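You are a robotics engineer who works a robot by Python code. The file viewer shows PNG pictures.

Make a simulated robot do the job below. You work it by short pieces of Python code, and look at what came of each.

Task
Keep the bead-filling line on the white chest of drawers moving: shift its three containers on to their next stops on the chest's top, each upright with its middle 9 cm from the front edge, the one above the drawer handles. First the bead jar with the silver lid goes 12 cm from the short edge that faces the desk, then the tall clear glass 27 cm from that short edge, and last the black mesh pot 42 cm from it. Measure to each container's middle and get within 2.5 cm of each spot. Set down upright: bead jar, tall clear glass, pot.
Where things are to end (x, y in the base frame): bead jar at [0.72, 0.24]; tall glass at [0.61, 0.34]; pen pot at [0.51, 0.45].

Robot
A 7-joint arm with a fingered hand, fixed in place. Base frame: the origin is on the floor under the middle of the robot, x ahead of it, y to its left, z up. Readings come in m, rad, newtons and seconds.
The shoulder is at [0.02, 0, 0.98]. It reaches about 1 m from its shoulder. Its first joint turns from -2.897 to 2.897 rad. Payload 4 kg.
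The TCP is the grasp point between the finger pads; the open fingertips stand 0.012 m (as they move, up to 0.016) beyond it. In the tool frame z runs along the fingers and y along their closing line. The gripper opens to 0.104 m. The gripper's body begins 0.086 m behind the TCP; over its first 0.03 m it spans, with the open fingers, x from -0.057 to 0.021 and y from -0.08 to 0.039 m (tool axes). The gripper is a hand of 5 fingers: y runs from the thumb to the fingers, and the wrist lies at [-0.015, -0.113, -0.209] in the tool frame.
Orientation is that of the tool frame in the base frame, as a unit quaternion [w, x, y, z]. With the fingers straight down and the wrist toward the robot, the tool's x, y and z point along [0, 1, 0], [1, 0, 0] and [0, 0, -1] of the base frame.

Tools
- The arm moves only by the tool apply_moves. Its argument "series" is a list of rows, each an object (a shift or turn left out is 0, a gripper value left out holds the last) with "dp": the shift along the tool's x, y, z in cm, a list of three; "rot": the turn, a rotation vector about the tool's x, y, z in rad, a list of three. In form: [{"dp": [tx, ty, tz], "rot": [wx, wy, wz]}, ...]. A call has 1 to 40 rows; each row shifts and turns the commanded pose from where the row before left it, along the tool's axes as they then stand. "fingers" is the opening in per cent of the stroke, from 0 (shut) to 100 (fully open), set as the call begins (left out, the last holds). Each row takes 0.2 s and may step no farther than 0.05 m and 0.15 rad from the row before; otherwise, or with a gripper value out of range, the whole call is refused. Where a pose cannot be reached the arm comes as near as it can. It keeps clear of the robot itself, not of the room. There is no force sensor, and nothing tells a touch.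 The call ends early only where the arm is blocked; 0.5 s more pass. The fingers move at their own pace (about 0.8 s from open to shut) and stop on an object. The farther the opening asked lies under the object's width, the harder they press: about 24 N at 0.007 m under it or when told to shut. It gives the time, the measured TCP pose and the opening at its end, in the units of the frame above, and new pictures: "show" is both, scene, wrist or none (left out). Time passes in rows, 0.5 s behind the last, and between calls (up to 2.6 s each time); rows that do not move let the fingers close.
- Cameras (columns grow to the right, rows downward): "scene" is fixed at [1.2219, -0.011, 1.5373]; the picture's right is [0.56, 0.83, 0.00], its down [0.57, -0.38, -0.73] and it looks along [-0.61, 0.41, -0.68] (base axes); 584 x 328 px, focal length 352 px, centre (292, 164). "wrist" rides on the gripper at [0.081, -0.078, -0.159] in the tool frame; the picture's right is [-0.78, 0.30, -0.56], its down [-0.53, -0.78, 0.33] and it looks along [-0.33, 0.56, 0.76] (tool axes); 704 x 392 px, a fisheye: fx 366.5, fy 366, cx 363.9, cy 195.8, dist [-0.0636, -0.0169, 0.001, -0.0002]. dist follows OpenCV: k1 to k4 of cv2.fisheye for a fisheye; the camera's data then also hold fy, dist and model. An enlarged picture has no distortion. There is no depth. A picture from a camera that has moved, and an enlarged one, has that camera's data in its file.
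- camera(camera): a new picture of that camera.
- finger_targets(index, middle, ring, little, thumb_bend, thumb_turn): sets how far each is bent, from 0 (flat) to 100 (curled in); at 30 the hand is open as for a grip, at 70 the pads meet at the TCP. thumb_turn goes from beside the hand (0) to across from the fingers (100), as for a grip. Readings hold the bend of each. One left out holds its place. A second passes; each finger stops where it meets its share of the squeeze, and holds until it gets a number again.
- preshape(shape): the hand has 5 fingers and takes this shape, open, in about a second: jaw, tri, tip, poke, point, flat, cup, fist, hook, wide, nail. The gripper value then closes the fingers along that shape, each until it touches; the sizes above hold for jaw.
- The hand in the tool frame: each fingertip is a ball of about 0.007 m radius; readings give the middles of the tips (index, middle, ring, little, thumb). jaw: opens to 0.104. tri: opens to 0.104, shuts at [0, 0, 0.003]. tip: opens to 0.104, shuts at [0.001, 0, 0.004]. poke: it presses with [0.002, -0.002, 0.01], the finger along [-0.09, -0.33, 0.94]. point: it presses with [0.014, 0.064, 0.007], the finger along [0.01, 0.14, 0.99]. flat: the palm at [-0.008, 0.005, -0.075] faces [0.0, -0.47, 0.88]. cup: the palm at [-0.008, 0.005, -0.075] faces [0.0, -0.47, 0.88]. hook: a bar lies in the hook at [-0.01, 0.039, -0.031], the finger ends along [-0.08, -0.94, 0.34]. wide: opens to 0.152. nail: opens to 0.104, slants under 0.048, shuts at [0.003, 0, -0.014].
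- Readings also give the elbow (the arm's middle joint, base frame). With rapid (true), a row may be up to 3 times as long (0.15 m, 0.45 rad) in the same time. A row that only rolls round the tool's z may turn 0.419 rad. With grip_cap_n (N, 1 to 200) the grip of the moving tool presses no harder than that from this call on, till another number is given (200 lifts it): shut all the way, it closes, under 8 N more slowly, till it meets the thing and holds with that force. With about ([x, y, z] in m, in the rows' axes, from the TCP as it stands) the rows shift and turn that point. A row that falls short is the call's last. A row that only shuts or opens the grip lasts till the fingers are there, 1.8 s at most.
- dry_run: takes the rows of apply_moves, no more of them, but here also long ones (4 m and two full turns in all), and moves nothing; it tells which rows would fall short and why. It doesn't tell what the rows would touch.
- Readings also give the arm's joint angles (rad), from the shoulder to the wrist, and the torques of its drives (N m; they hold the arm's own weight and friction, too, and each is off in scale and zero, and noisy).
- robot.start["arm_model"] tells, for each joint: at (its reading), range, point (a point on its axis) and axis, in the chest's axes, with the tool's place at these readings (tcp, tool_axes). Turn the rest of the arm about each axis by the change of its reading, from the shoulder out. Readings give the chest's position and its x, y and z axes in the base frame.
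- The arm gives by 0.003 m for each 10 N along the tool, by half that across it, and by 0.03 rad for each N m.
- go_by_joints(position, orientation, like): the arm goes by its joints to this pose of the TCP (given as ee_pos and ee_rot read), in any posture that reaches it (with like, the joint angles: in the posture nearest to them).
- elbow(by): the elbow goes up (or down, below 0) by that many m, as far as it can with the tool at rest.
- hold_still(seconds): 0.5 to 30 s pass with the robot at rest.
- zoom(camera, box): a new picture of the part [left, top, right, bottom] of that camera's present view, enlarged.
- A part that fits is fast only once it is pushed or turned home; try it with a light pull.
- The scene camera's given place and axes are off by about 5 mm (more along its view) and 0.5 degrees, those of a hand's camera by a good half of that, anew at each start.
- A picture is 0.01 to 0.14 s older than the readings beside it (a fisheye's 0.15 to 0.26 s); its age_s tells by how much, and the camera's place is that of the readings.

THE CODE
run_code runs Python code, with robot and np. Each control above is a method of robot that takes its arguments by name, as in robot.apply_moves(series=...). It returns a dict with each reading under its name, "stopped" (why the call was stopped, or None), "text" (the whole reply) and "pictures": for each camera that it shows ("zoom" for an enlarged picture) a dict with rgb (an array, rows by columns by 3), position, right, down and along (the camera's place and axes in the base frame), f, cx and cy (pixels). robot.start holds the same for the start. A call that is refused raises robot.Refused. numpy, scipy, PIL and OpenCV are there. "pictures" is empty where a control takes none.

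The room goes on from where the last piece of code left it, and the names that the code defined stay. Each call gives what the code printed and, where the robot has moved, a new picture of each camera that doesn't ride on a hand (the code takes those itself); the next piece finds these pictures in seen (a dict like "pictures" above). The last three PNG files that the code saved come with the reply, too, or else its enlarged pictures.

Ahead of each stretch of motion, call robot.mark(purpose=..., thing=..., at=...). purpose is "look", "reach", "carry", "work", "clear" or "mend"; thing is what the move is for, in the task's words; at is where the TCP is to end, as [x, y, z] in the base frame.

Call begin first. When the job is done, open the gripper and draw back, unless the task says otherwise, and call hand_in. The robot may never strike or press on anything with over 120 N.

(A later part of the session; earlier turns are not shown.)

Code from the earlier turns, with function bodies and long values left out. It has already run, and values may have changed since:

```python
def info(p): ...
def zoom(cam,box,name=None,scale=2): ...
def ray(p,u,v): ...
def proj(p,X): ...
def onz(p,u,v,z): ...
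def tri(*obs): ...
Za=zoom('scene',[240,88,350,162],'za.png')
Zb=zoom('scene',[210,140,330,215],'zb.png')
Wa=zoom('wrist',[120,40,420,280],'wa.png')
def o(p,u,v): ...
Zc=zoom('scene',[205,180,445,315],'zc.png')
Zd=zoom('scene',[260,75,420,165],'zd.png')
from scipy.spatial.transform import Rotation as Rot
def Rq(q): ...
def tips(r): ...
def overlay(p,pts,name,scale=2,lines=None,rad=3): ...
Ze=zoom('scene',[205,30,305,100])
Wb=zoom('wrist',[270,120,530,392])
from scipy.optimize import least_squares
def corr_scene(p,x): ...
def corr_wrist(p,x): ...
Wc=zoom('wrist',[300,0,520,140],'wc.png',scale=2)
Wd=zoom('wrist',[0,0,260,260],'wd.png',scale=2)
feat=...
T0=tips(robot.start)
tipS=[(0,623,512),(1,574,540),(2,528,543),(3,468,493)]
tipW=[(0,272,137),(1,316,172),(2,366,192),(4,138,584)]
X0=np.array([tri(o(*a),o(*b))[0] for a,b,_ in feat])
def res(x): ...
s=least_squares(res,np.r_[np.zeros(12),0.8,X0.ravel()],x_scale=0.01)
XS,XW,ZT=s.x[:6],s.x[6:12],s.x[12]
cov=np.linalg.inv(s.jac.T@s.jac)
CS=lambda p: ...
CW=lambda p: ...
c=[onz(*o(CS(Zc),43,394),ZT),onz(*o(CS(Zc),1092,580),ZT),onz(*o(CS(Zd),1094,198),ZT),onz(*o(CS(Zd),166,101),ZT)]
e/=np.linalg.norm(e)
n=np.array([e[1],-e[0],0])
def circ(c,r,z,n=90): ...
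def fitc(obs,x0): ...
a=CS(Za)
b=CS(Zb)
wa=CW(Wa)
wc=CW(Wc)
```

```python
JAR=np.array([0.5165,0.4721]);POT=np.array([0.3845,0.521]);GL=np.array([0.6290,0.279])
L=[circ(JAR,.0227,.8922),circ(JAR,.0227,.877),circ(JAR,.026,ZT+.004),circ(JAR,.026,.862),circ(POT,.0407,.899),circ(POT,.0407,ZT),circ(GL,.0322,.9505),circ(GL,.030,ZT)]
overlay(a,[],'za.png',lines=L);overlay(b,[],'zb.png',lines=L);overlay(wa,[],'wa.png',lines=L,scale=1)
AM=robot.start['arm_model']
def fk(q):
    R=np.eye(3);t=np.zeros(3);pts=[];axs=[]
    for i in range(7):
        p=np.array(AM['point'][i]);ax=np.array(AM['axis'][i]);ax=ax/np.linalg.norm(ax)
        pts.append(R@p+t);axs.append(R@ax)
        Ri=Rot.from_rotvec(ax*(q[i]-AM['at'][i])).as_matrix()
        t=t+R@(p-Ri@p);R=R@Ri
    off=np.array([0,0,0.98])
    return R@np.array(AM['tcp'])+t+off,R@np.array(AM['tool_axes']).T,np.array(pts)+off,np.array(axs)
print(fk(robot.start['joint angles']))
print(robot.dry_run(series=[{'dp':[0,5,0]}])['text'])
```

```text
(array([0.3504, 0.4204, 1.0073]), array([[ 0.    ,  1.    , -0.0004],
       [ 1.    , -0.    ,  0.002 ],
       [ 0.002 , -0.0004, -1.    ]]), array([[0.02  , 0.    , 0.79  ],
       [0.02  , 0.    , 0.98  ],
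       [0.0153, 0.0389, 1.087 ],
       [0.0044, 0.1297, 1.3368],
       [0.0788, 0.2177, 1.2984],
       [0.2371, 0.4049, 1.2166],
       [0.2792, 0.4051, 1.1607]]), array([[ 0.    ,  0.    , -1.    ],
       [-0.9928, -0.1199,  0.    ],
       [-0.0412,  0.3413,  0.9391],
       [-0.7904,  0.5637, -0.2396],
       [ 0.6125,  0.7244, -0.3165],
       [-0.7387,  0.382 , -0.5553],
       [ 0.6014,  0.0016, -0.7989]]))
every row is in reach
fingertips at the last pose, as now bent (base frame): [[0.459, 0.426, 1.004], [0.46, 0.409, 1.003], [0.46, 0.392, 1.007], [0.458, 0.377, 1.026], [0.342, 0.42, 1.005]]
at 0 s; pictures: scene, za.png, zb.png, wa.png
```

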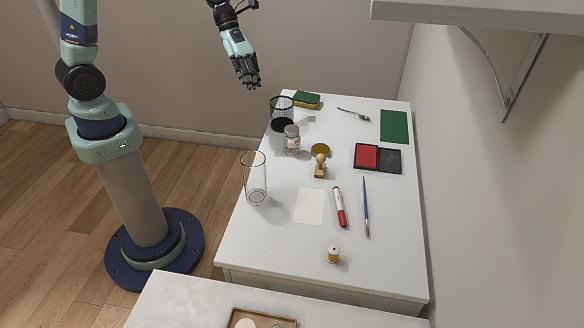

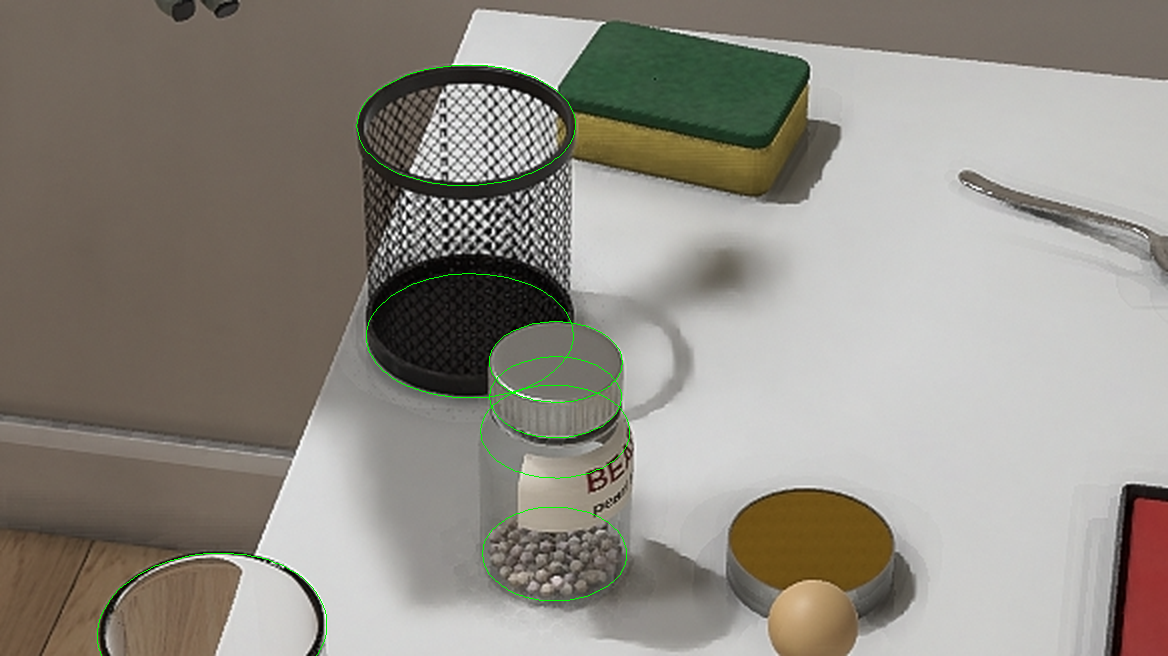

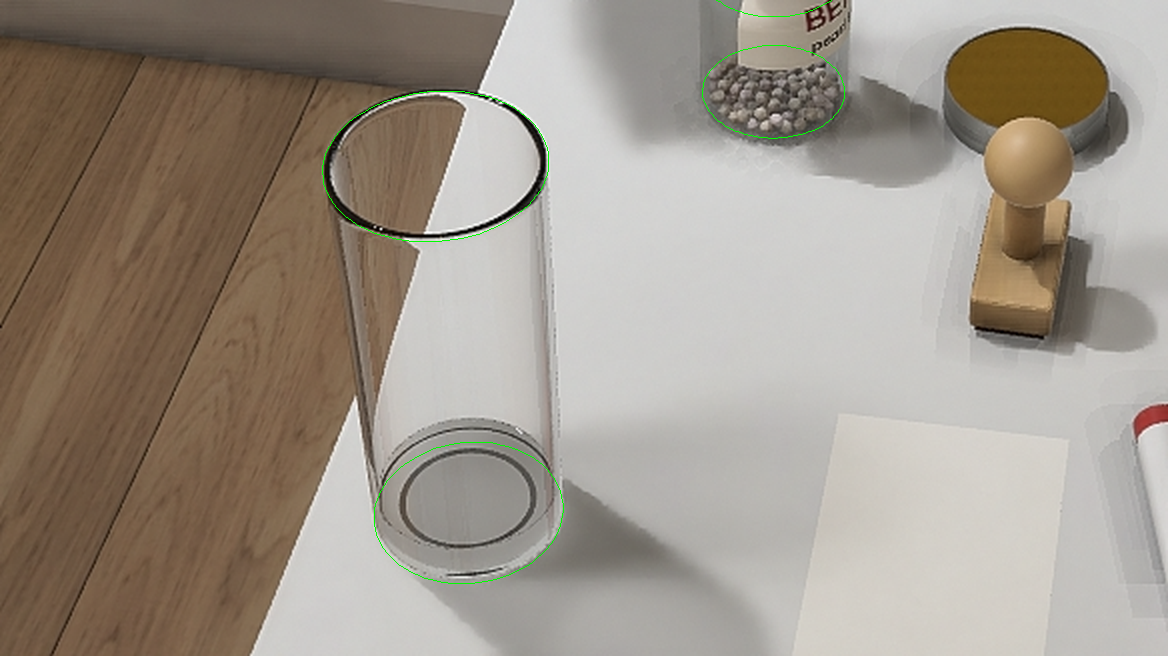

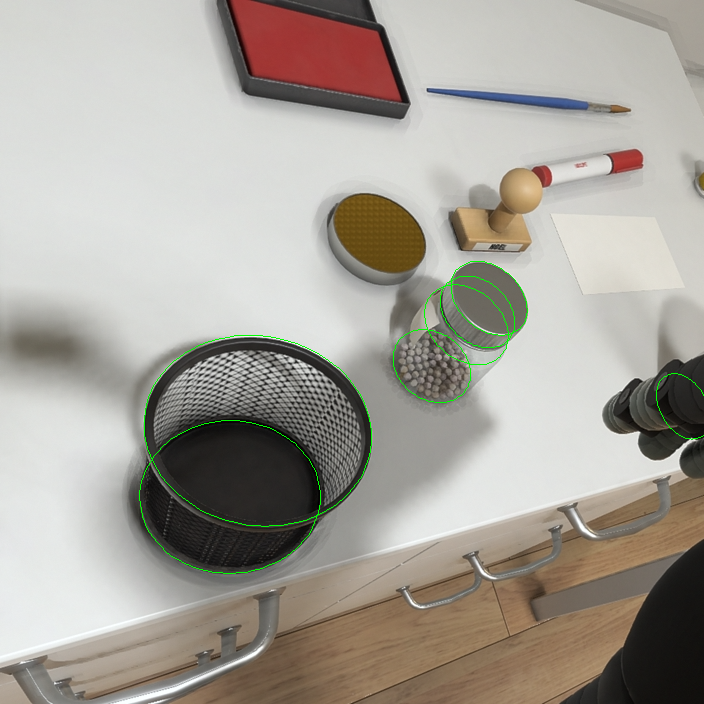

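```python
from scipy.interpolate import CubicSpline, PchipInterpolator
from scipy.spatial.transform import Slerp
def Ry(deg):
    t=np.radians(deg); return np.array([[-np.sin(t),np.cos(t),0],[np.cos(t),np.sin(t),0],[0,0,-1]]).T
CMD=[np.array(robot.start['ee_pos']),Rq(robot.start['ee_rot'])]
def bez(P,n=400):
    from scipy.interpolate import BSpline
    P=np.array(P,float);k=min(3,len(P)-1)
    kn=np.r_[np.zeros(k),np.linspace(0,1,len(P)-k+1),np.ones(k)]
    return BSpline(kn,P,k)(np.linspace(0,1,n))
def plan(ctrl,R1=None,vmax=0.2,acc=0.3,dec=0.15,rot_by=0.75,start=None,nmin=2):
    p0,R0=start or CMD
    C=bez([p0]+list(ctrl)); s=np.r_[0,np.cumsum(np.linalg.norm(np.diff(C,axis=0),axis=1))]; Ltot=s[-1]
    sm=(s[1:]+s[:-1])/2
    v=np.minimum(vmax,np.minimum(np.sqrt(2*acc*sm),np.sqrt(2*dec*(Ltot-sm))))
    t=np.r_[0,np.cumsum(np.diff(s)/v)]
    R1=R0 if R1 is None else R1
    rv=Rot.from_matrix(R0.T@R1).as_rotvec()
    N=max(nmin,int(np.ceil(t[-1]/0.2)),int(np.ceil(np.linalg.norm(rv)*1.5/0.14/rot_by)))
    poses=[]
    for i in range(1,N+1):
        si=np.interp(i/N*t[-1],t,s); p=np.array([np.interp(si,s,C[:,j]) for j in range(3)])
        u=min(1,i/N/rot_by); u=u*u*(3-2*u)
        poses.append((p,R0@Rot.from_rotvec(rv*u).as_matrix()))
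    return poses
def rows(poses,start=None):
    p,R=start or CMD; out=[]
    for p1,R1 in poses:
        out.append({'dp':[float(x) for x in R.T@(p1-p)*100],'rot':[float(x) for x in Rot.from_matrix(R.T@R1).as_rotvec()]}); p,R=p1,R1
    return out
def rep(r):
    print('t',r['time_s'],'stopped',r['stopped'],'pos',r['ee_pos'],'err mm',np.round((np.array(r['ee_pos'])-CMD[0])*1000,1),'rot err',np.round(Rot.from_matrix(Rq(r['ee_rot'])@CMD[1].T).as_rotvec(),4),'w',r['gripper_width'])
    print(' bend',r['bend'],'tips',r['fingertips']); print(' q',r['joint angles'],'tau',r['joint torques'],'elbow',r['elbow'])
def go(poses,**kw):
    global LAST
    r=robot.apply_moves(series=rows(poses),**kw); CMD[0],CMD[1]=poses[-1]; LAST=r; rep(r); return r
R45=Ry(45)
ex,ey=R45[:,0],R45[:,1]
def P3(xy,z): return np.array([xy[0],xy[1],z])
TJ=np.array([0.721,0.242]);TG=np.array([0.613,0.345]);TP=np.array([0.509,0.452])
way=[(P3(JAR,0.97),R45),(P3(JAR,.858),R45),(P3(JAR,1.03),R45),(P3(TJ,1.03),R45),(P3(TJ,.858),R45),(P3(TJ,1.0),R45),(P3(GL,1.0),R45),(P3(GL,.92),R45),(P3(TG,.92),R45),(P3(TG,1.0),R45),(P3(POT,1.0),R45),(P3(POT,.875),R45),(P3(TP,.875),R45),(P3(TP,1.0),R45)]
print(robot.dry_run(series=rows(way))['text'])
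robot.mark(purpose='reach',thing='bead jar',at=[0.5165,0.472,0.858])
r=robot.preshape(shape='tri'); rep(r)
Wb=zoom('wrist',[250,100,560,392],'wb.png',scale=1)
Ze=zoom('scene',[205,30,305,100],'ze.png')
```

```text
every row is in reach
fingertips at the last pose, as now bent (base frame): [[0.546, 0.497, 0.997], [0.559, 0.486, 0.996], [0.571, 0.474, 1.0], [0.58, 0.462, 1.019], [0.468, 0.41, 0.998]]
t 0.9 stopped None pos [0.3506, 0.42, 1.0071] err mm [ 0.1 -0.2  0. ] rot err [0. 0. 0.] w 0.1022
 bend [31.0, 30.0, 92.0, 92.0, 30.0, 97.0] tips [[0.0083, 0.0573, 0.0032], [-0.0093, 0.0586, 0.0041], [-0.025, -0.0082, -0.05], [-0.0358, -0.0093, -0.0548], [-0.0007, -0.0602, 0.0016]]
 q [-1.691, 0.351, -0.771, 1.646, -0.372, 0.899, 1.18] tau [-0.07, -11.03, -2.08, -8.98, -0.68, -0.34, -0.05] elbow [0.0037, 0.1282, 1.3401]
at 1 s; pictures: scene, wb.png, ze.png
```

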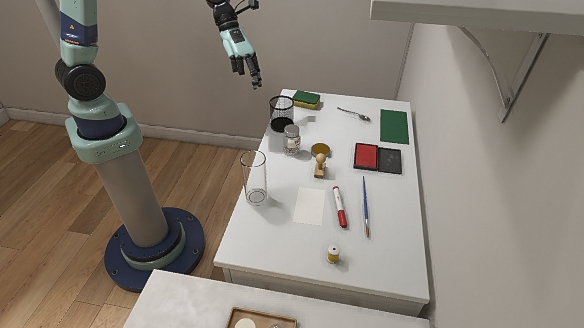

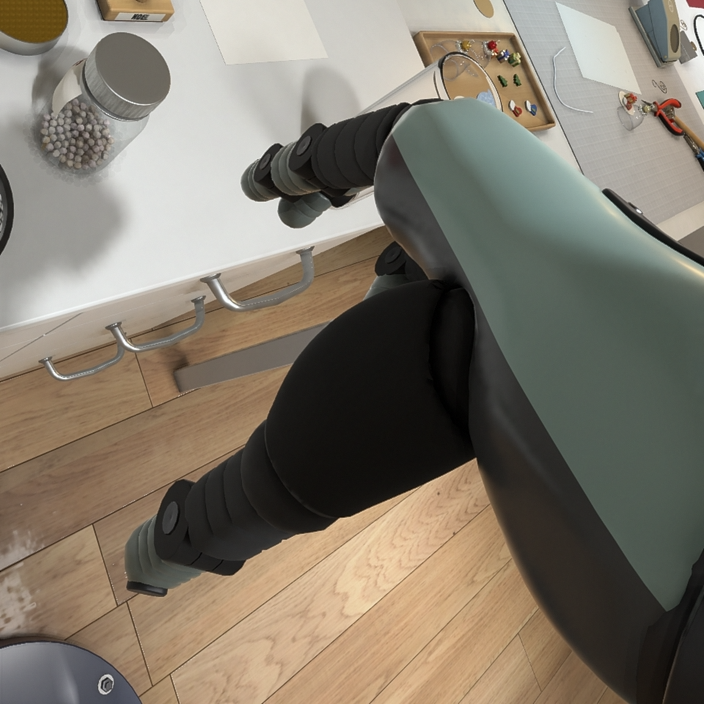

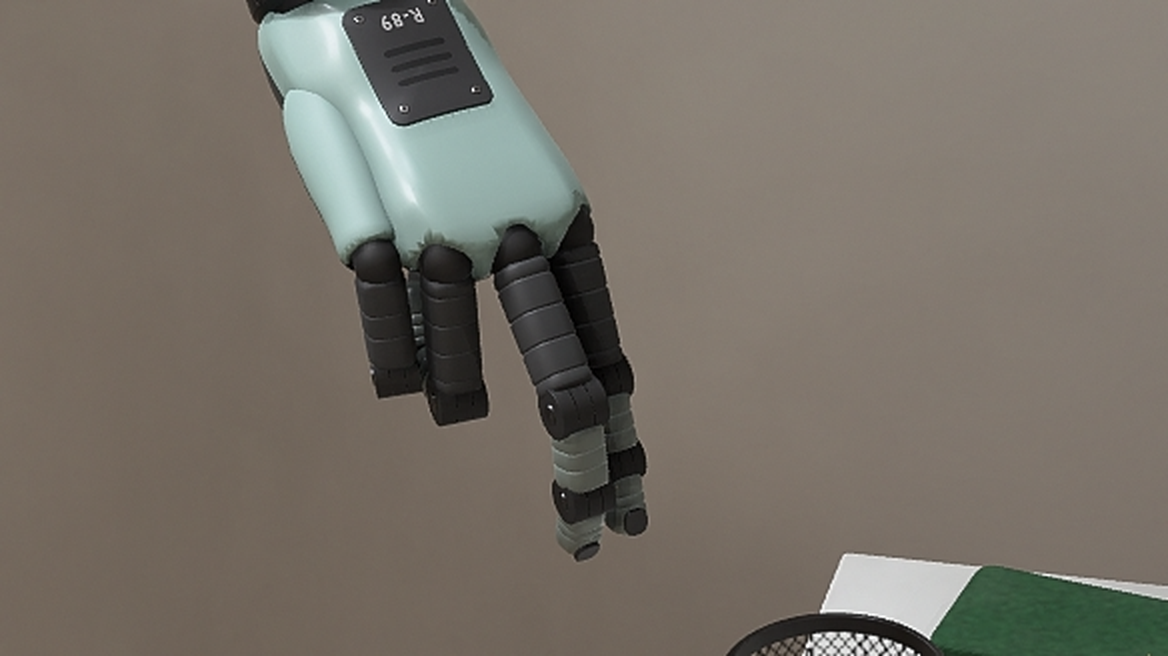

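```python
GJ=P3(JAR,0.859)+0.006*ex
robot.mark(purpose='reach',thing='bead jar',at=[float(x) for x in GJ])
r=robot.preshape(shape='jaw'); rep(r)
ps=plan([P3(CMD[0][:2]*.5+GJ[:2]*.5,1.0),P3(GJ,0.985),P3(GJ,0.93),GJ],R45,vmax=0.2,rot_by=0.6)
for p,R in ps: print(p, round(np.degrees(np.arctan2(R[1,1],R[0,1])),1))
print(robot.dry_run(series=rows(ps))['text'])
```

```text
t 1.8 stopped None pos [0.3507, 0.4201, 1.007] err mm [ 0.2 -0.1 -0.1] rot err [0. 0. 0.] w 0.1039
 bend [30.0, 30.0, 36.0, 38.0, 30.0, 97.0] tips [[0.0059, 0.058, 0.0028], [-0.0104, 0.0593, 0.0041], [-0.027, 0.0509, 0.0016], [-0.0437, 0.0506, -0.0162], [-0.0003, -0.0598, 0.002]]
 q [-1.691, 0.351, -0.771, 1.646, -0.37, 0.899, 1.178] tau [-0.12, -11.6, -2.08, -8.8, -0.83, -0.37, -0.05] elbow [0.0037, 0.1282, 1.3401]
[0.3552 0.4218 1.0067] 1.5
[0.3665 0.4258 1.0056] 5.7
[0.3846 0.432  1.0038] 11.7
[0.4094 0.4406 1.0008] 18.8
[0.4382 0.4506 0.9962] 26.2
[0.4665 0.4605 0.9888] 33.3
[0.4921 0.4694 0.9749] 39.3
[0.5065 0.4743 0.9522] 43.5
[0.5107 0.4758 0.9286] 45.0
[0.5118 0.4762 0.9081] 45.0
[0.5122 0.4763 0.8911] 45.0
[0.5122 0.4763 0.8777] 45.0
[0.5123 0.4763 0.8679] 45.0
[0.5123 0.4763 0.8617] 45.0
[0.5123 0.4763 0.859 ] 45.0
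every row is in reach
fingertips at the last pose, as now bent (base frame): [[0.549, 0.522, 0.856], [0.562, 0.511, 0.855], [0.568, 0.494, 0.857], [0.578, 0.482, 0.875], [0.47, 0.434, 0.857]]
at 2 s; pictures: scene
```

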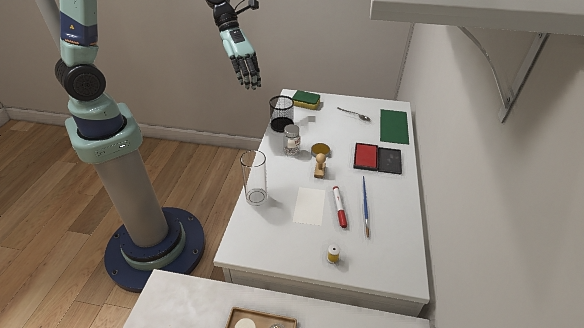

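```python
r=go(ps,fingers=88)
def look(box,L=None,wbox=[170,60,520,392]):
    z=CS(robot.zoom(camera='scene',box=box)['pictures']['zoom']); overlay(z,tips(LAST),'s.png',lines=L)
    w=CW(robot.zoom(camera='wrist',box=wbox)['pictures']['zoom']); overlay(w,tips(LAST),'w.png',lines=L,scale=1)
    return z,w
z,w=look([235,85,355,170],[circ(JAR,.0227,.8922),circ(JAR,.027,ZT+.004)])
```

```text
t 5.4 stopped None pos [0.5125, 0.475, 0.8607] err mm [ 0.2 -1.3  1.7] rot err [-0.0018  0.0008  0.0032] w 0.0903
 bend [35.0, 35.0, 35.0, 35.0, 36.0, 98.0] tips [[0.0057, 0.052, 0.0044], [-0.011, 0.0534, 0.0038], [-0.0265, 0.0525, 0.0002], [-0.0426, 0.0528, -0.0172], [0.0002, -0.0533, 0.0026]]
 q [-0.785, 0.714, -0.073, 1.408, 0.201, 0.38, -0.206] tau [0.1, -19.47, 0.07, -9.14, 0.06, -0.92, -0.08] elbow [0.1963, 0.1746, 1.2678]
at 5 s; pictures: scene, s.png, w.png
```

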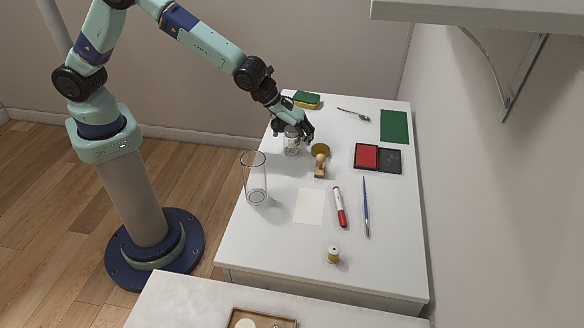

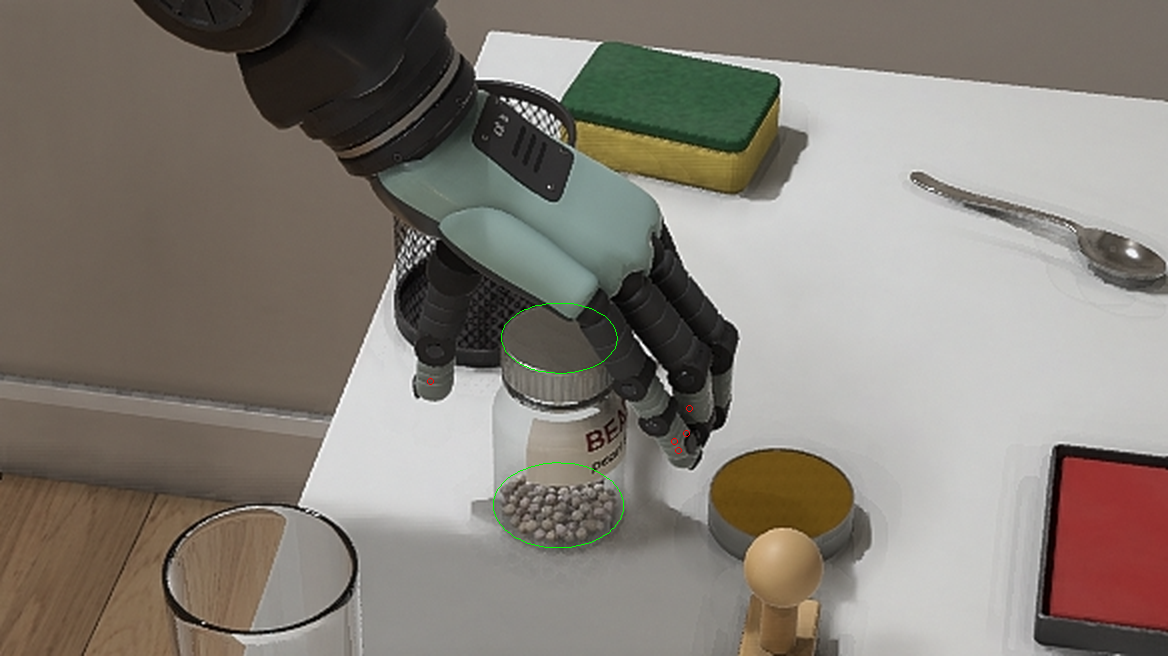

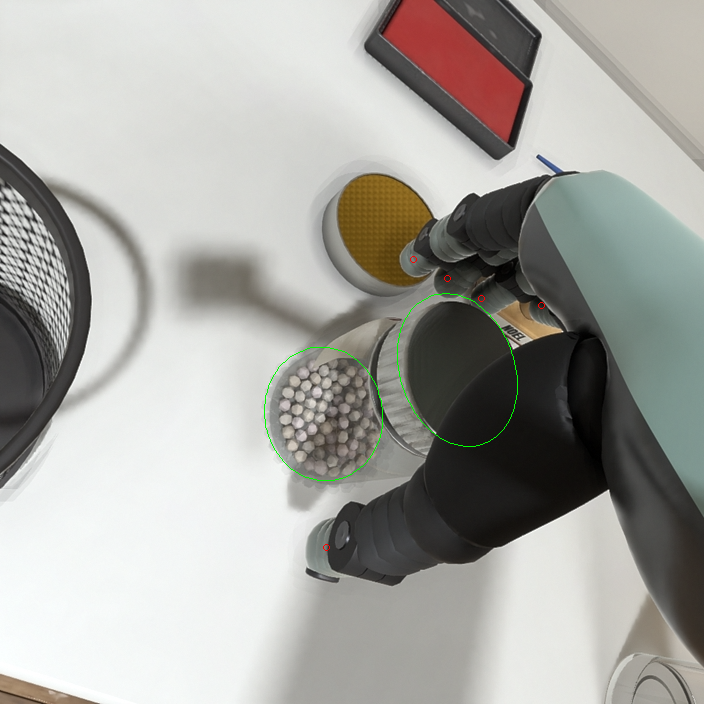

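```python
r=go([tuple(CMD)],fingers=0,grip_cap_n=15)
z,w=look([235,85,355,170],[circ(JAR,.0227,.8922),circ(JAR,.027,ZT+.004)])
```

```text
t 7.6 stopped None pos [0.5126, 0.4749, 0.861] err mm [ 0.3 -1.4  2. ] rot err [-0.0018  0.0008  0.0032] w 0.0458
 bend [52.0, 50.0, 56.0, 56.0, 53.0, 100.0] tips [[0.0061, 0.0298, 0.0037], [-0.011, 0.0326, 0.0036], [-0.0264, 0.0258, -0.0003], [-0.0436, 0.0265, -0.0127], [0.0001, -0.0302, 0.0022]]
 q [-0.785, 0.714, -0.073, 1.408, 0.201, 0.382, -0.206] tau [-0.27, -19.93, -0.2, -8.52, 0.01, -0.82, 0.01] elbow [0.1963, 0.1746, 1.2678]
at 8 s; pictures: scene, s.png, w.png
```

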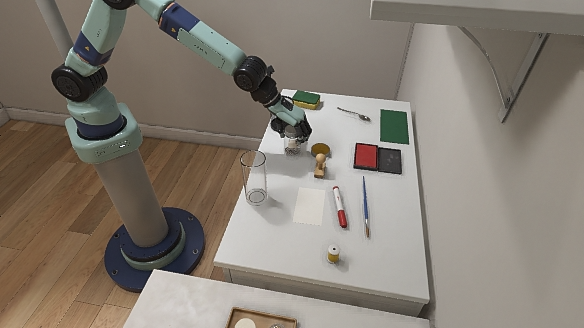

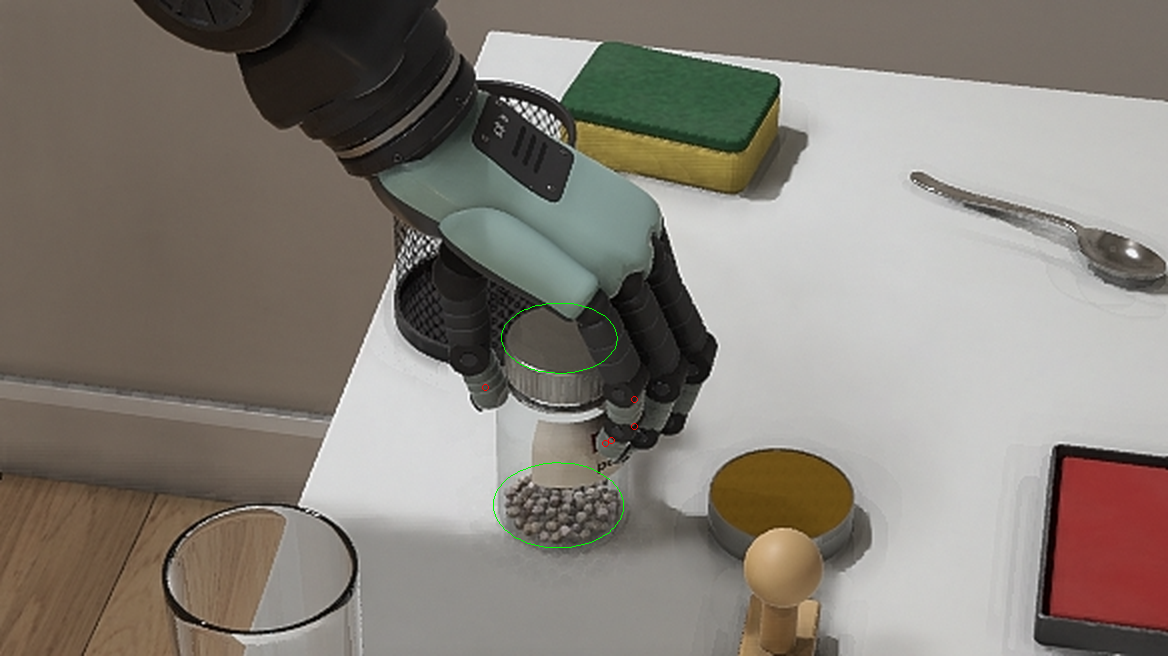

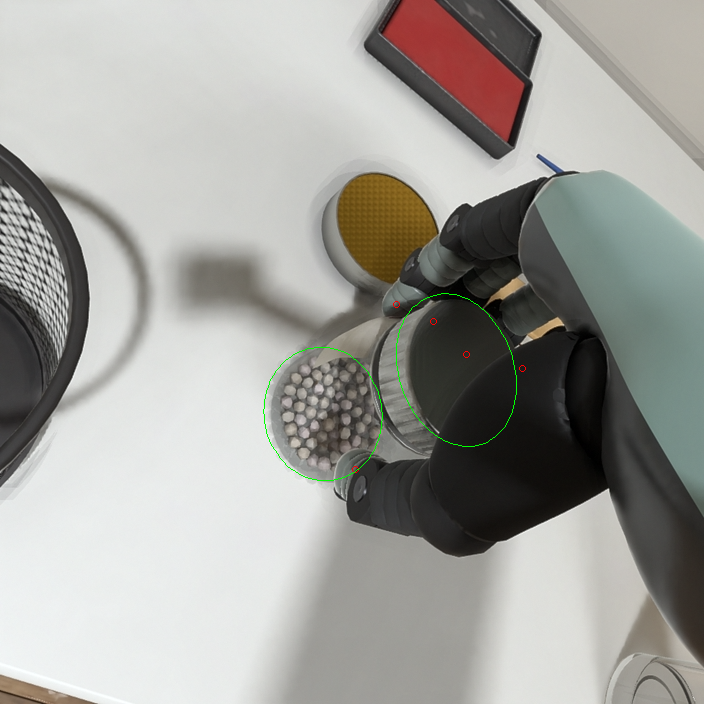

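```python
zj=LAST['ee_pos'][2]
PJ=P3(TJ,0.8600)+0.006*ex
p0=CMD[0]
ctrl=[P3(p0,0.93),P3(p0[:2]+0.02*ey[:2]*0,1.00),P3((p0[:2]*.55+PJ[:2]*.45)+0.03*ey[:2],1.05),P3(PJ[:2]+0.012*ey[:2],1.05),P3(PJ,0.99),P3(PJ,0.92),P3(PJ,0.875)]
ps=plan(ctrl,vmax=0.2,acc=0.25)
C=bez([p0]+ctrl)
def clr(C,off,r,hb,obs):
    out=[]
    for c,ro,top in obs:
        dh=np.linalg.norm(C[:,:2]+off[:2]-c,axis=1)-r-ro; dv=C[:,2]-hb-top
        out.append(np.min(np.where((dh>0)&(dv>0),np.hypot(dh,dv),np.maximum(dh,dv))))
    return np.array(out)
STAMP=(np.array([.643,.488]),.03,.873)
print(clr(C,-0.006*ex,.028,.059,[(GL,.033,.951),(POT,.041,.9),STAMP]), clr(C,-0.04*ey,.015,.012,[(GL,.033,.951)]),clr(C,-0.07*ey,.03,-.075,[(GL,.033,.951)]),C[:,2].max(),len(ps))
print(robot.dry_run(series=rows(ps))['text'])
```

```text
[0.0365 0.0718 0.068 ] [0.0372] [0.0277] 1.0477221241525998 20
every row is in reach
fingertips at the last pose, as now bent (base frame): [[0.734, 0.272, 0.871], [0.748, 0.262, 0.871], [0.755, 0.246, 0.875], [0.767, 0.235, 0.887], [0.696, 0.226, 0.872]]
at 8 s; pictures: scene
```

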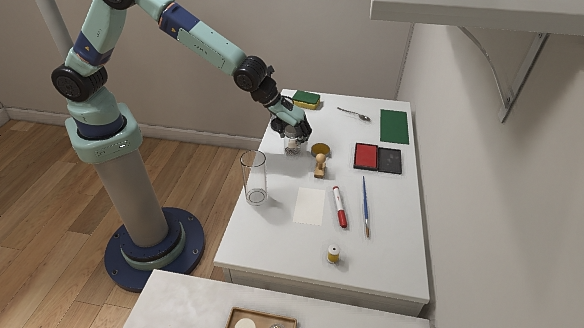

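```python
robot.mark(purpose='carry',thing='bead jar',at=[float(x) for x in PJ])
r=go(ps)
dz=LAST['ee_pos'][2]-zj; cj=np.array(LAST['ee_pos'][:2])+(JAR-np.array([0.5126,0.4749]))
z,w=look([200,150,350,270],[circ(cj,.0227,.8922+dz),circ(cj,.027,ZT+.004+dz),circ(GL,.0322,.9505)])
```

```text
t 12.2 stopped None pos [0.7167, 0.2469, 0.8755] err mm [-0.1  0.7  0.5] rot err [-0.0018  0.0008  0.0032] w 0.0429
 bend [53.0, 51.0, 58.0, 58.0, 55.0, 100.0] tips [[0.0057, 0.0292, 0.004], [-0.0106, 0.0312, 0.0043], [-0.0265, 0.0243, 0.0006], [-0.0428, 0.0251, -0.0121], [0.0001, -0.0302, 0.0022]]
 q [-0.216, 0.881, 0.054, 1.061, 0.452, 0.684, -0.829] tau [-0.3, -22.73, 0.64, -8.83, 0.39, -0.71, -0.05] elbow [0.3088, 0.062, 1.2231]
at 12 s; pictures: scene, s.png, w.png
```

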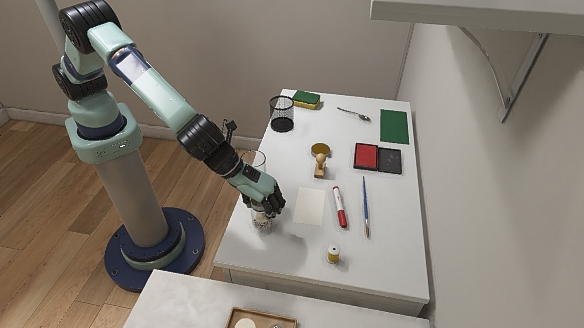

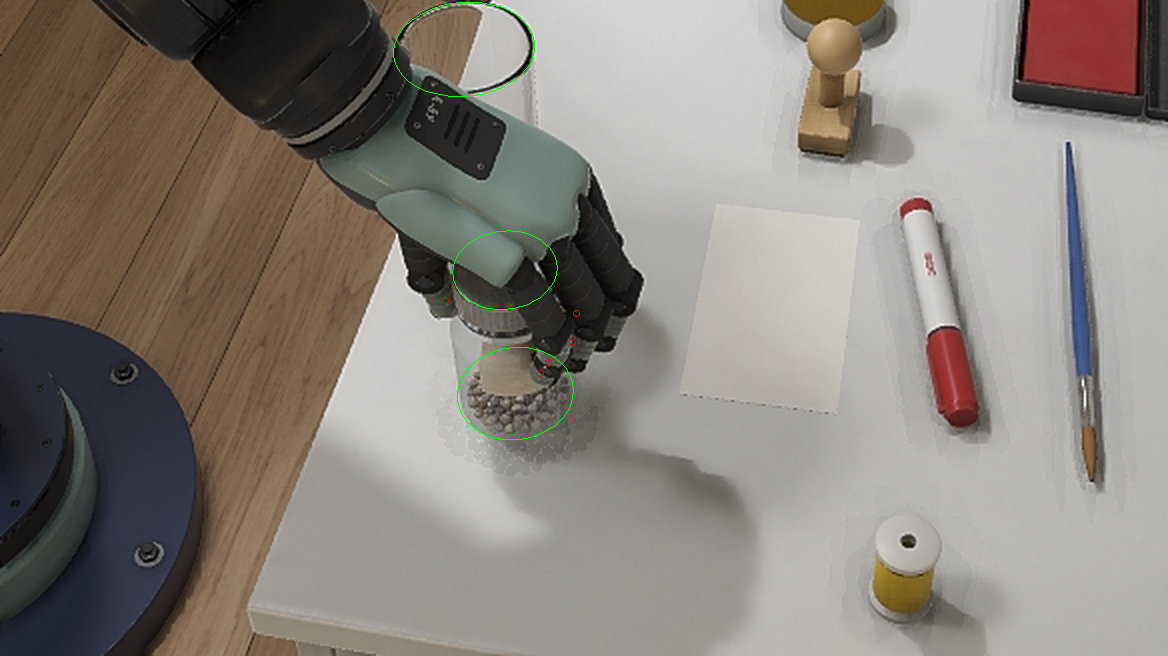

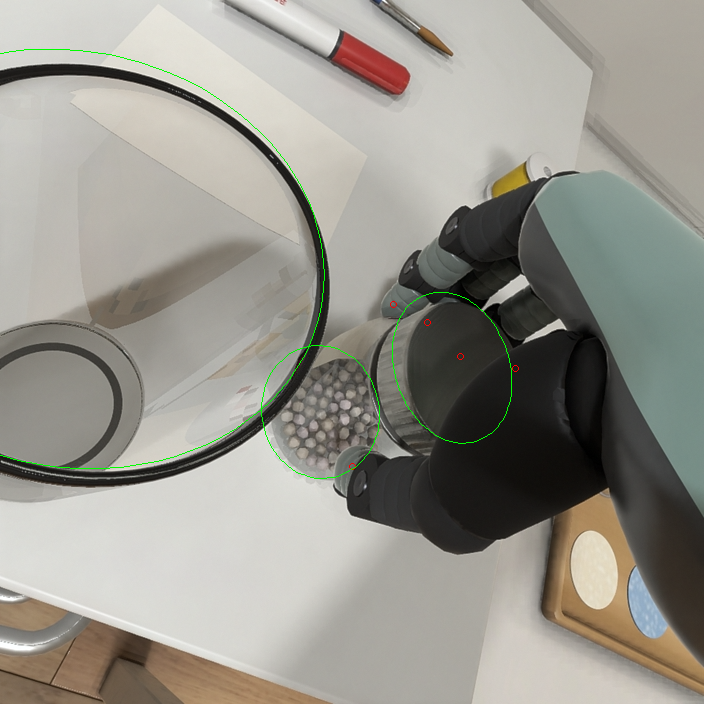

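```python
Wg=w
PJ[2]=0.8592
r=go(plan([P3(PJ,0.867),PJ],acc=0.1,dec=0.06))
dz=LAST['ee_pos'][2]-zj; cj=np.array(LAST['ee_pos'][:2])+(JAR-np.array([0.5126,0.4749]))
print(dz,cj)
z,w=look([225,175,305,250],[circ(cj,.0227,.8922),circ(cj,.027,ZT+.004),circ(GL,.0322,.9505)])
gobs=[(Wg,2*u,2*v) for u,v in((70,64),(200,95),(290,165),(328,280),(290,390),(200,462),(85,485))]+[(b,324,175),(b,547,160),(b,445,89),(b,430,238)]
print(fitc(gobs,[.628,.28,.95,.032]))
```

```text
t 13.6 stopped None pos [0.7183, 0.2473, 0.8604] err mm [1.5 1.1 1.2] rot err [-0.0018  0.0008  0.0032] w 0.0433
 bend [53.0, 51.0, 58.0, 58.0, 55.0, 100.0] tips [[0.0057, 0.0292, 0.004], [-0.0106, 0.0312, 0.0043], [-0.0265, 0.0243, 0.0006], [-0.0428, 0.0251, -0.0121], [0.0001, -0.0302, 0.0022]]
 q [-0.211, 0.897, 0.063, 1.073, 0.457, 0.658, -0.843] tau [-0.04, -22.43, 0.47, -8.79, 0.31, -0.47, -0.02] elbow [0.3133, 0.0609, 1.2167]
-0.0005999999999999339 [0.7222 0.2445]
(array([0.6289, 0.2773, 0.9519, 0.0317]), np.float64(0.0014415816895757758))
at 14 s; pictures: scene, s.png, w.png
```

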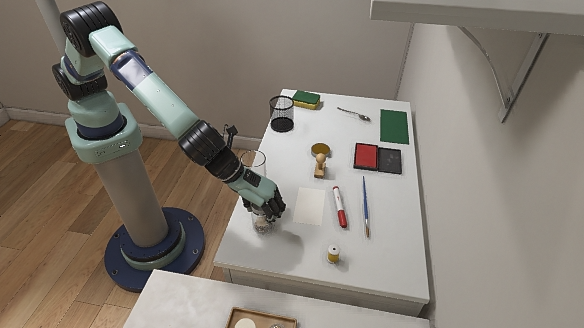

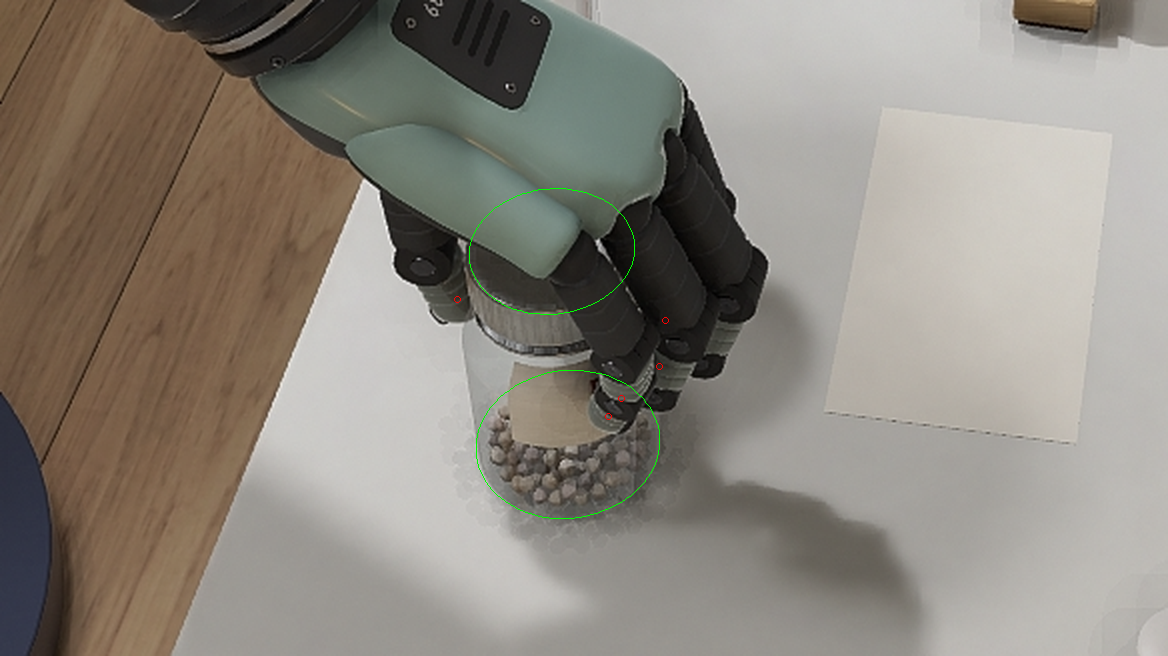

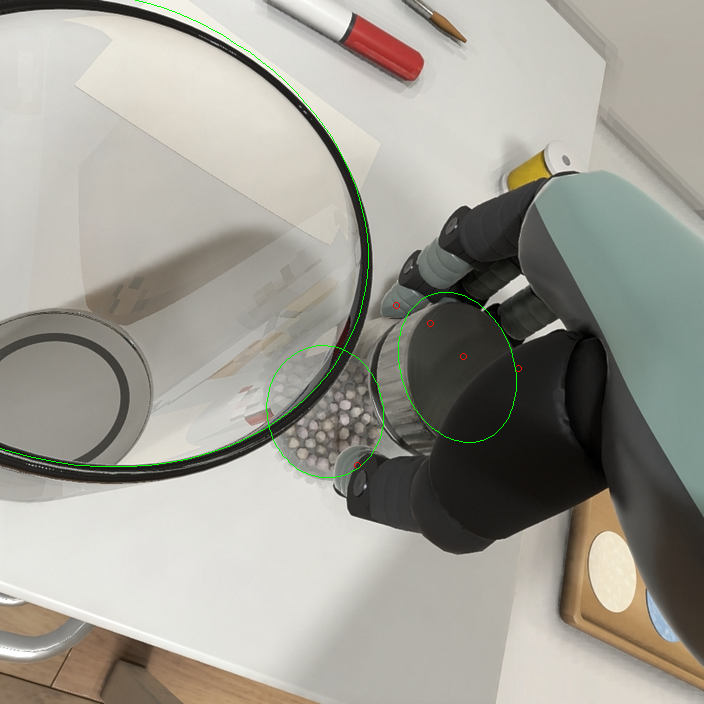

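```python
robot.mark(purpose='clear',thing='bead jar',at=[float(x) for x in CMD[0]])
r=go([tuple(CMD)],fingers=100)
GL=np.array([0.629,0.278])
GG=P3(GL,0.917)+0.008*ex
p0=CMD[0]
ctrl=[P3(p0,0.92),P3(p0,1.0),P3((p0+GG)/2,1.012),P3(GG,1.0),P3(GG,0.96),GG]
ps=plan(ctrl,vmax=0.18,acc=0.3)
C=bez([p0]+ctrl)
for t in LAST['fingertips']:
    off=R45@np.array(t); print(clr(C,off,.011,-off[2]+.008,[(GL,.032,.952),(cj,.027,.893)]))
print(len(ps),robot.dry_run(series=rows(ps))['text'])
z,w=look([225,175,305,250],[circ(cj,.0227,.8922),circ(cj,.027,ZT+.004),circ(GL,.0322,.9505)])
```

```text
t 14.9 stopped None pos [0.7181, 0.2473, 0.8603] err mm [1.3 1.1 1.1] rot err [-0.0018  0.0008  0.0032] w 0.1014
 bend [31.0, 30.0, 30.0, 30.0, 33.0, 97.0] tips [[0.0066, 0.0583, 0.0034], [-0.0109, 0.0595, 0.0038], [-0.0268, 0.0602, 0.0004], [-0.0425, 0.0572, -0.0189], [0.0, -0.059, 0.0028]]
 q [-0.211, 0.897, 0.063, 1.073, 0.456, 0.658, -0.843] tau [-0.19, -22.57, 0.83, -9.08, 0.36, -0.58, -0.03] elbow [0.3133, 0.0609, 1.2167]
[0.0171 0.0189]
[0.0166 0.0191]
[0.0201 0.0235]
[0.0238 0.0282]
[0.0161 0.0238]
13 every row is in reach
fingertips at the last pose, as now bent (base frame): [[0.661, 0.329, 0.914], [0.673, 0.318, 0.913], [0.685, 0.308, 0.917], [0.694, 0.294, 0.936], [0.582, 0.242, 0.915]]
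at 15 s; pictures: scene, s.png, w.png
```

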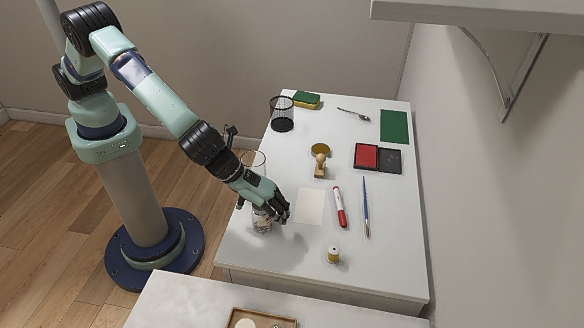

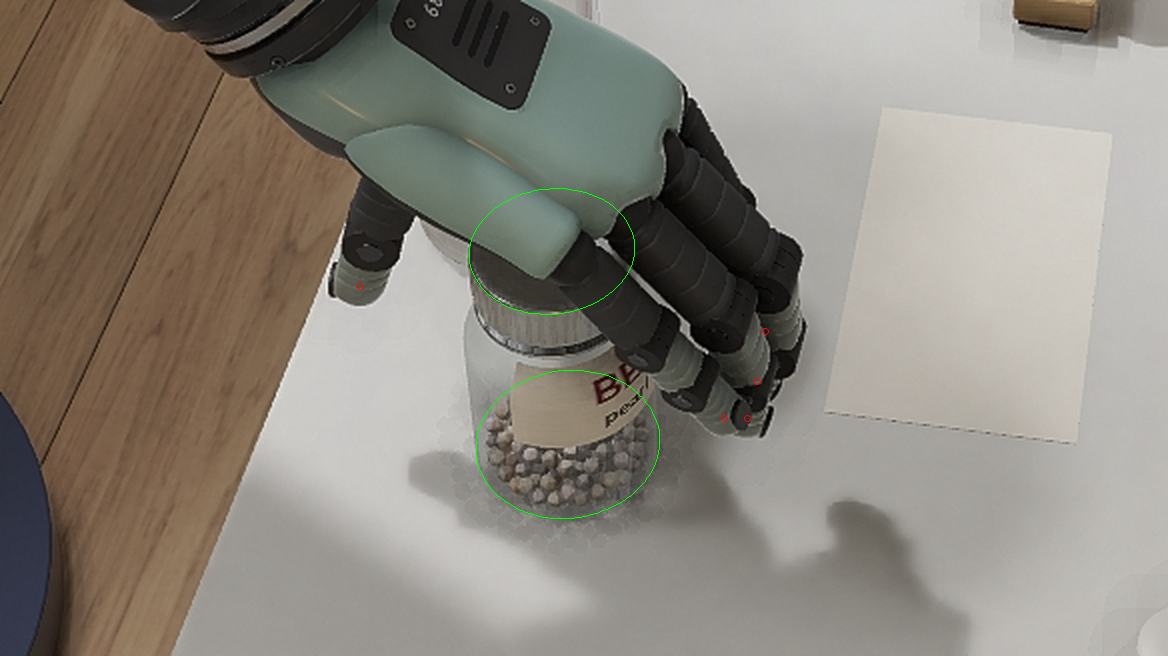

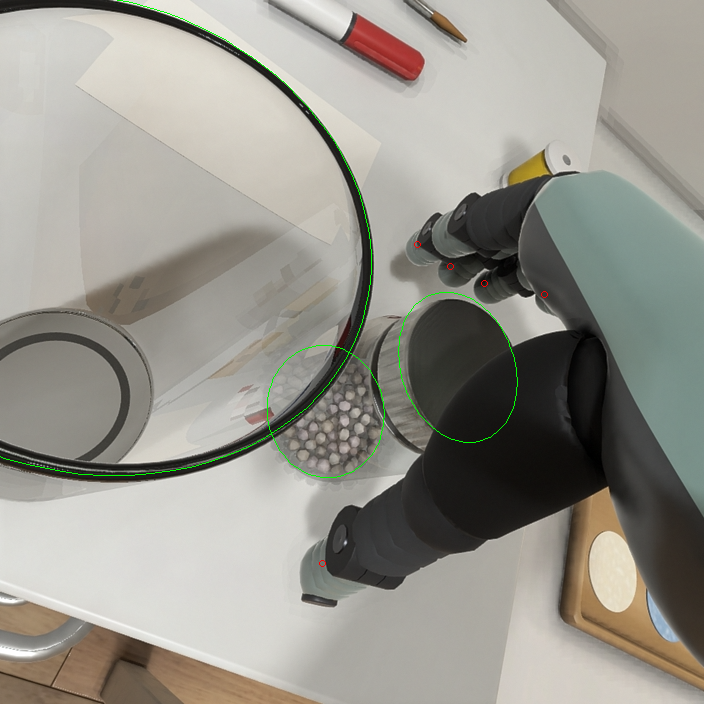

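```python
JAR2=cj.copy()
robot.mark(purpose='reach',thing='tall clear glass',at=[float(x) for x in GG])
r=go(ps)
z,w=look([195,130,345,245],[circ(JAR2,.0227,.8922),circ(GL,.0295,ZT+.002),circ(GL,.032,.951)])
```

```text
t 18.0 stopped None pos [0.6241, 0.2846, 0.9182] err mm [0.8 0.9 1.2] rot err [-0.0018  0.0008  0.0032] w 0.0968
 bend [31.0, 30.0, 30.0, 30.0, 33.0, 97.0] tips [[0.0066, 0.0583, 0.0034], [-0.0109, 0.0595, 0.0038], [-0.0268, 0.0602, 0.0004], [-0.0425, 0.0572, -0.0189], [0.0, -0.059, 0.0028]]
 q [-0.323, 0.634, 0.04, 1.375, 0.44, 0.583, -0.744] tau [-0.76, -18.52, 0.41, -9.15, 0.33, -0.72, -0.02] elbow [0.2333, 0.0712, 1.2886]
at 18 s; pictures: scene, s.png, w.png
```

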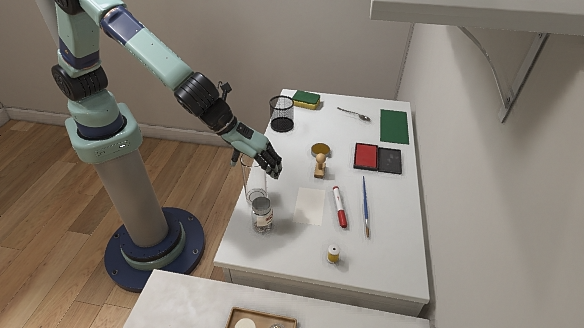

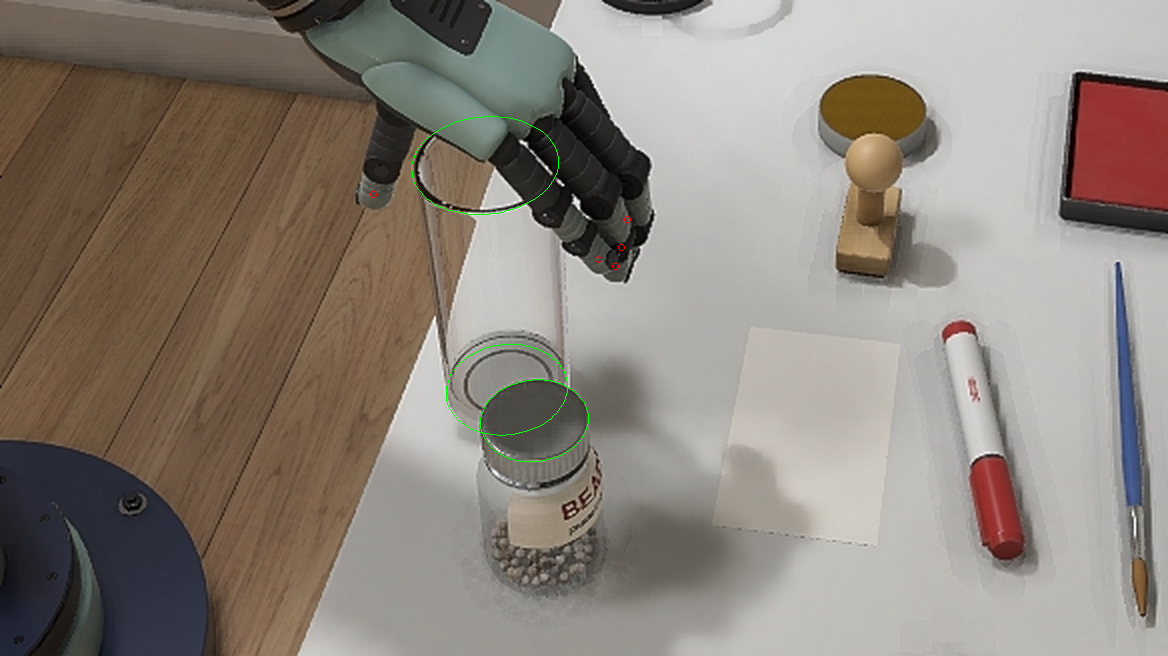

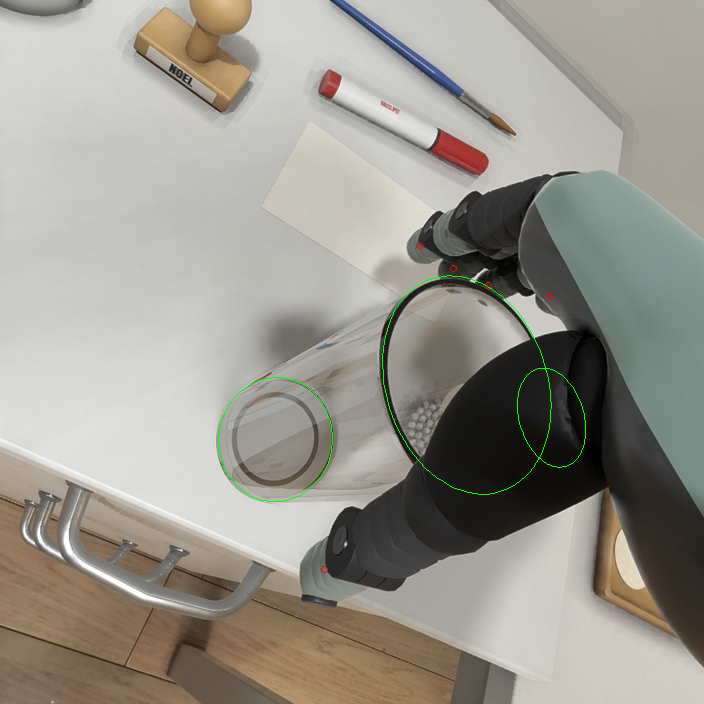

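```python
r=go([tuple(CMD)],fingers=0,grip_cap_n=15)
pg=np.array(LAST['ee_pos'])
z,w=look([205,130,315,215],[circ(GL,.0295,ZT+.002),circ(GL,.032,.951)])
wg0=w
```

```text
t 22.4 stopped None pos [0.6243, 0.2849, 0.9185] err mm [1.  1.2 1.5] rot err [-0.0018  0.0008  0.0032] w 0.0562
 bend [50.0, 49.0, 53.0, 53.0, 47.0, 99.0] tips [[0.0063, 0.032, 0.0038], [-0.0108, 0.0342, 0.0042], [-0.0269, 0.0285, 0.0003], [-0.0424, 0.0319, -0.0123], [0.0, -0.0388, 0.0028]]
 q [-0.323, 0.634, 0.04, 1.374, 0.44, 0.583, -0.744] tau [0.25, -18.64, 0.39, -8.58, 0.25, -0.58, -0.05] elbow [0.2333, 0.0712, 1.2886]
at 22 s; pictures: scene, s.png, w.png
```

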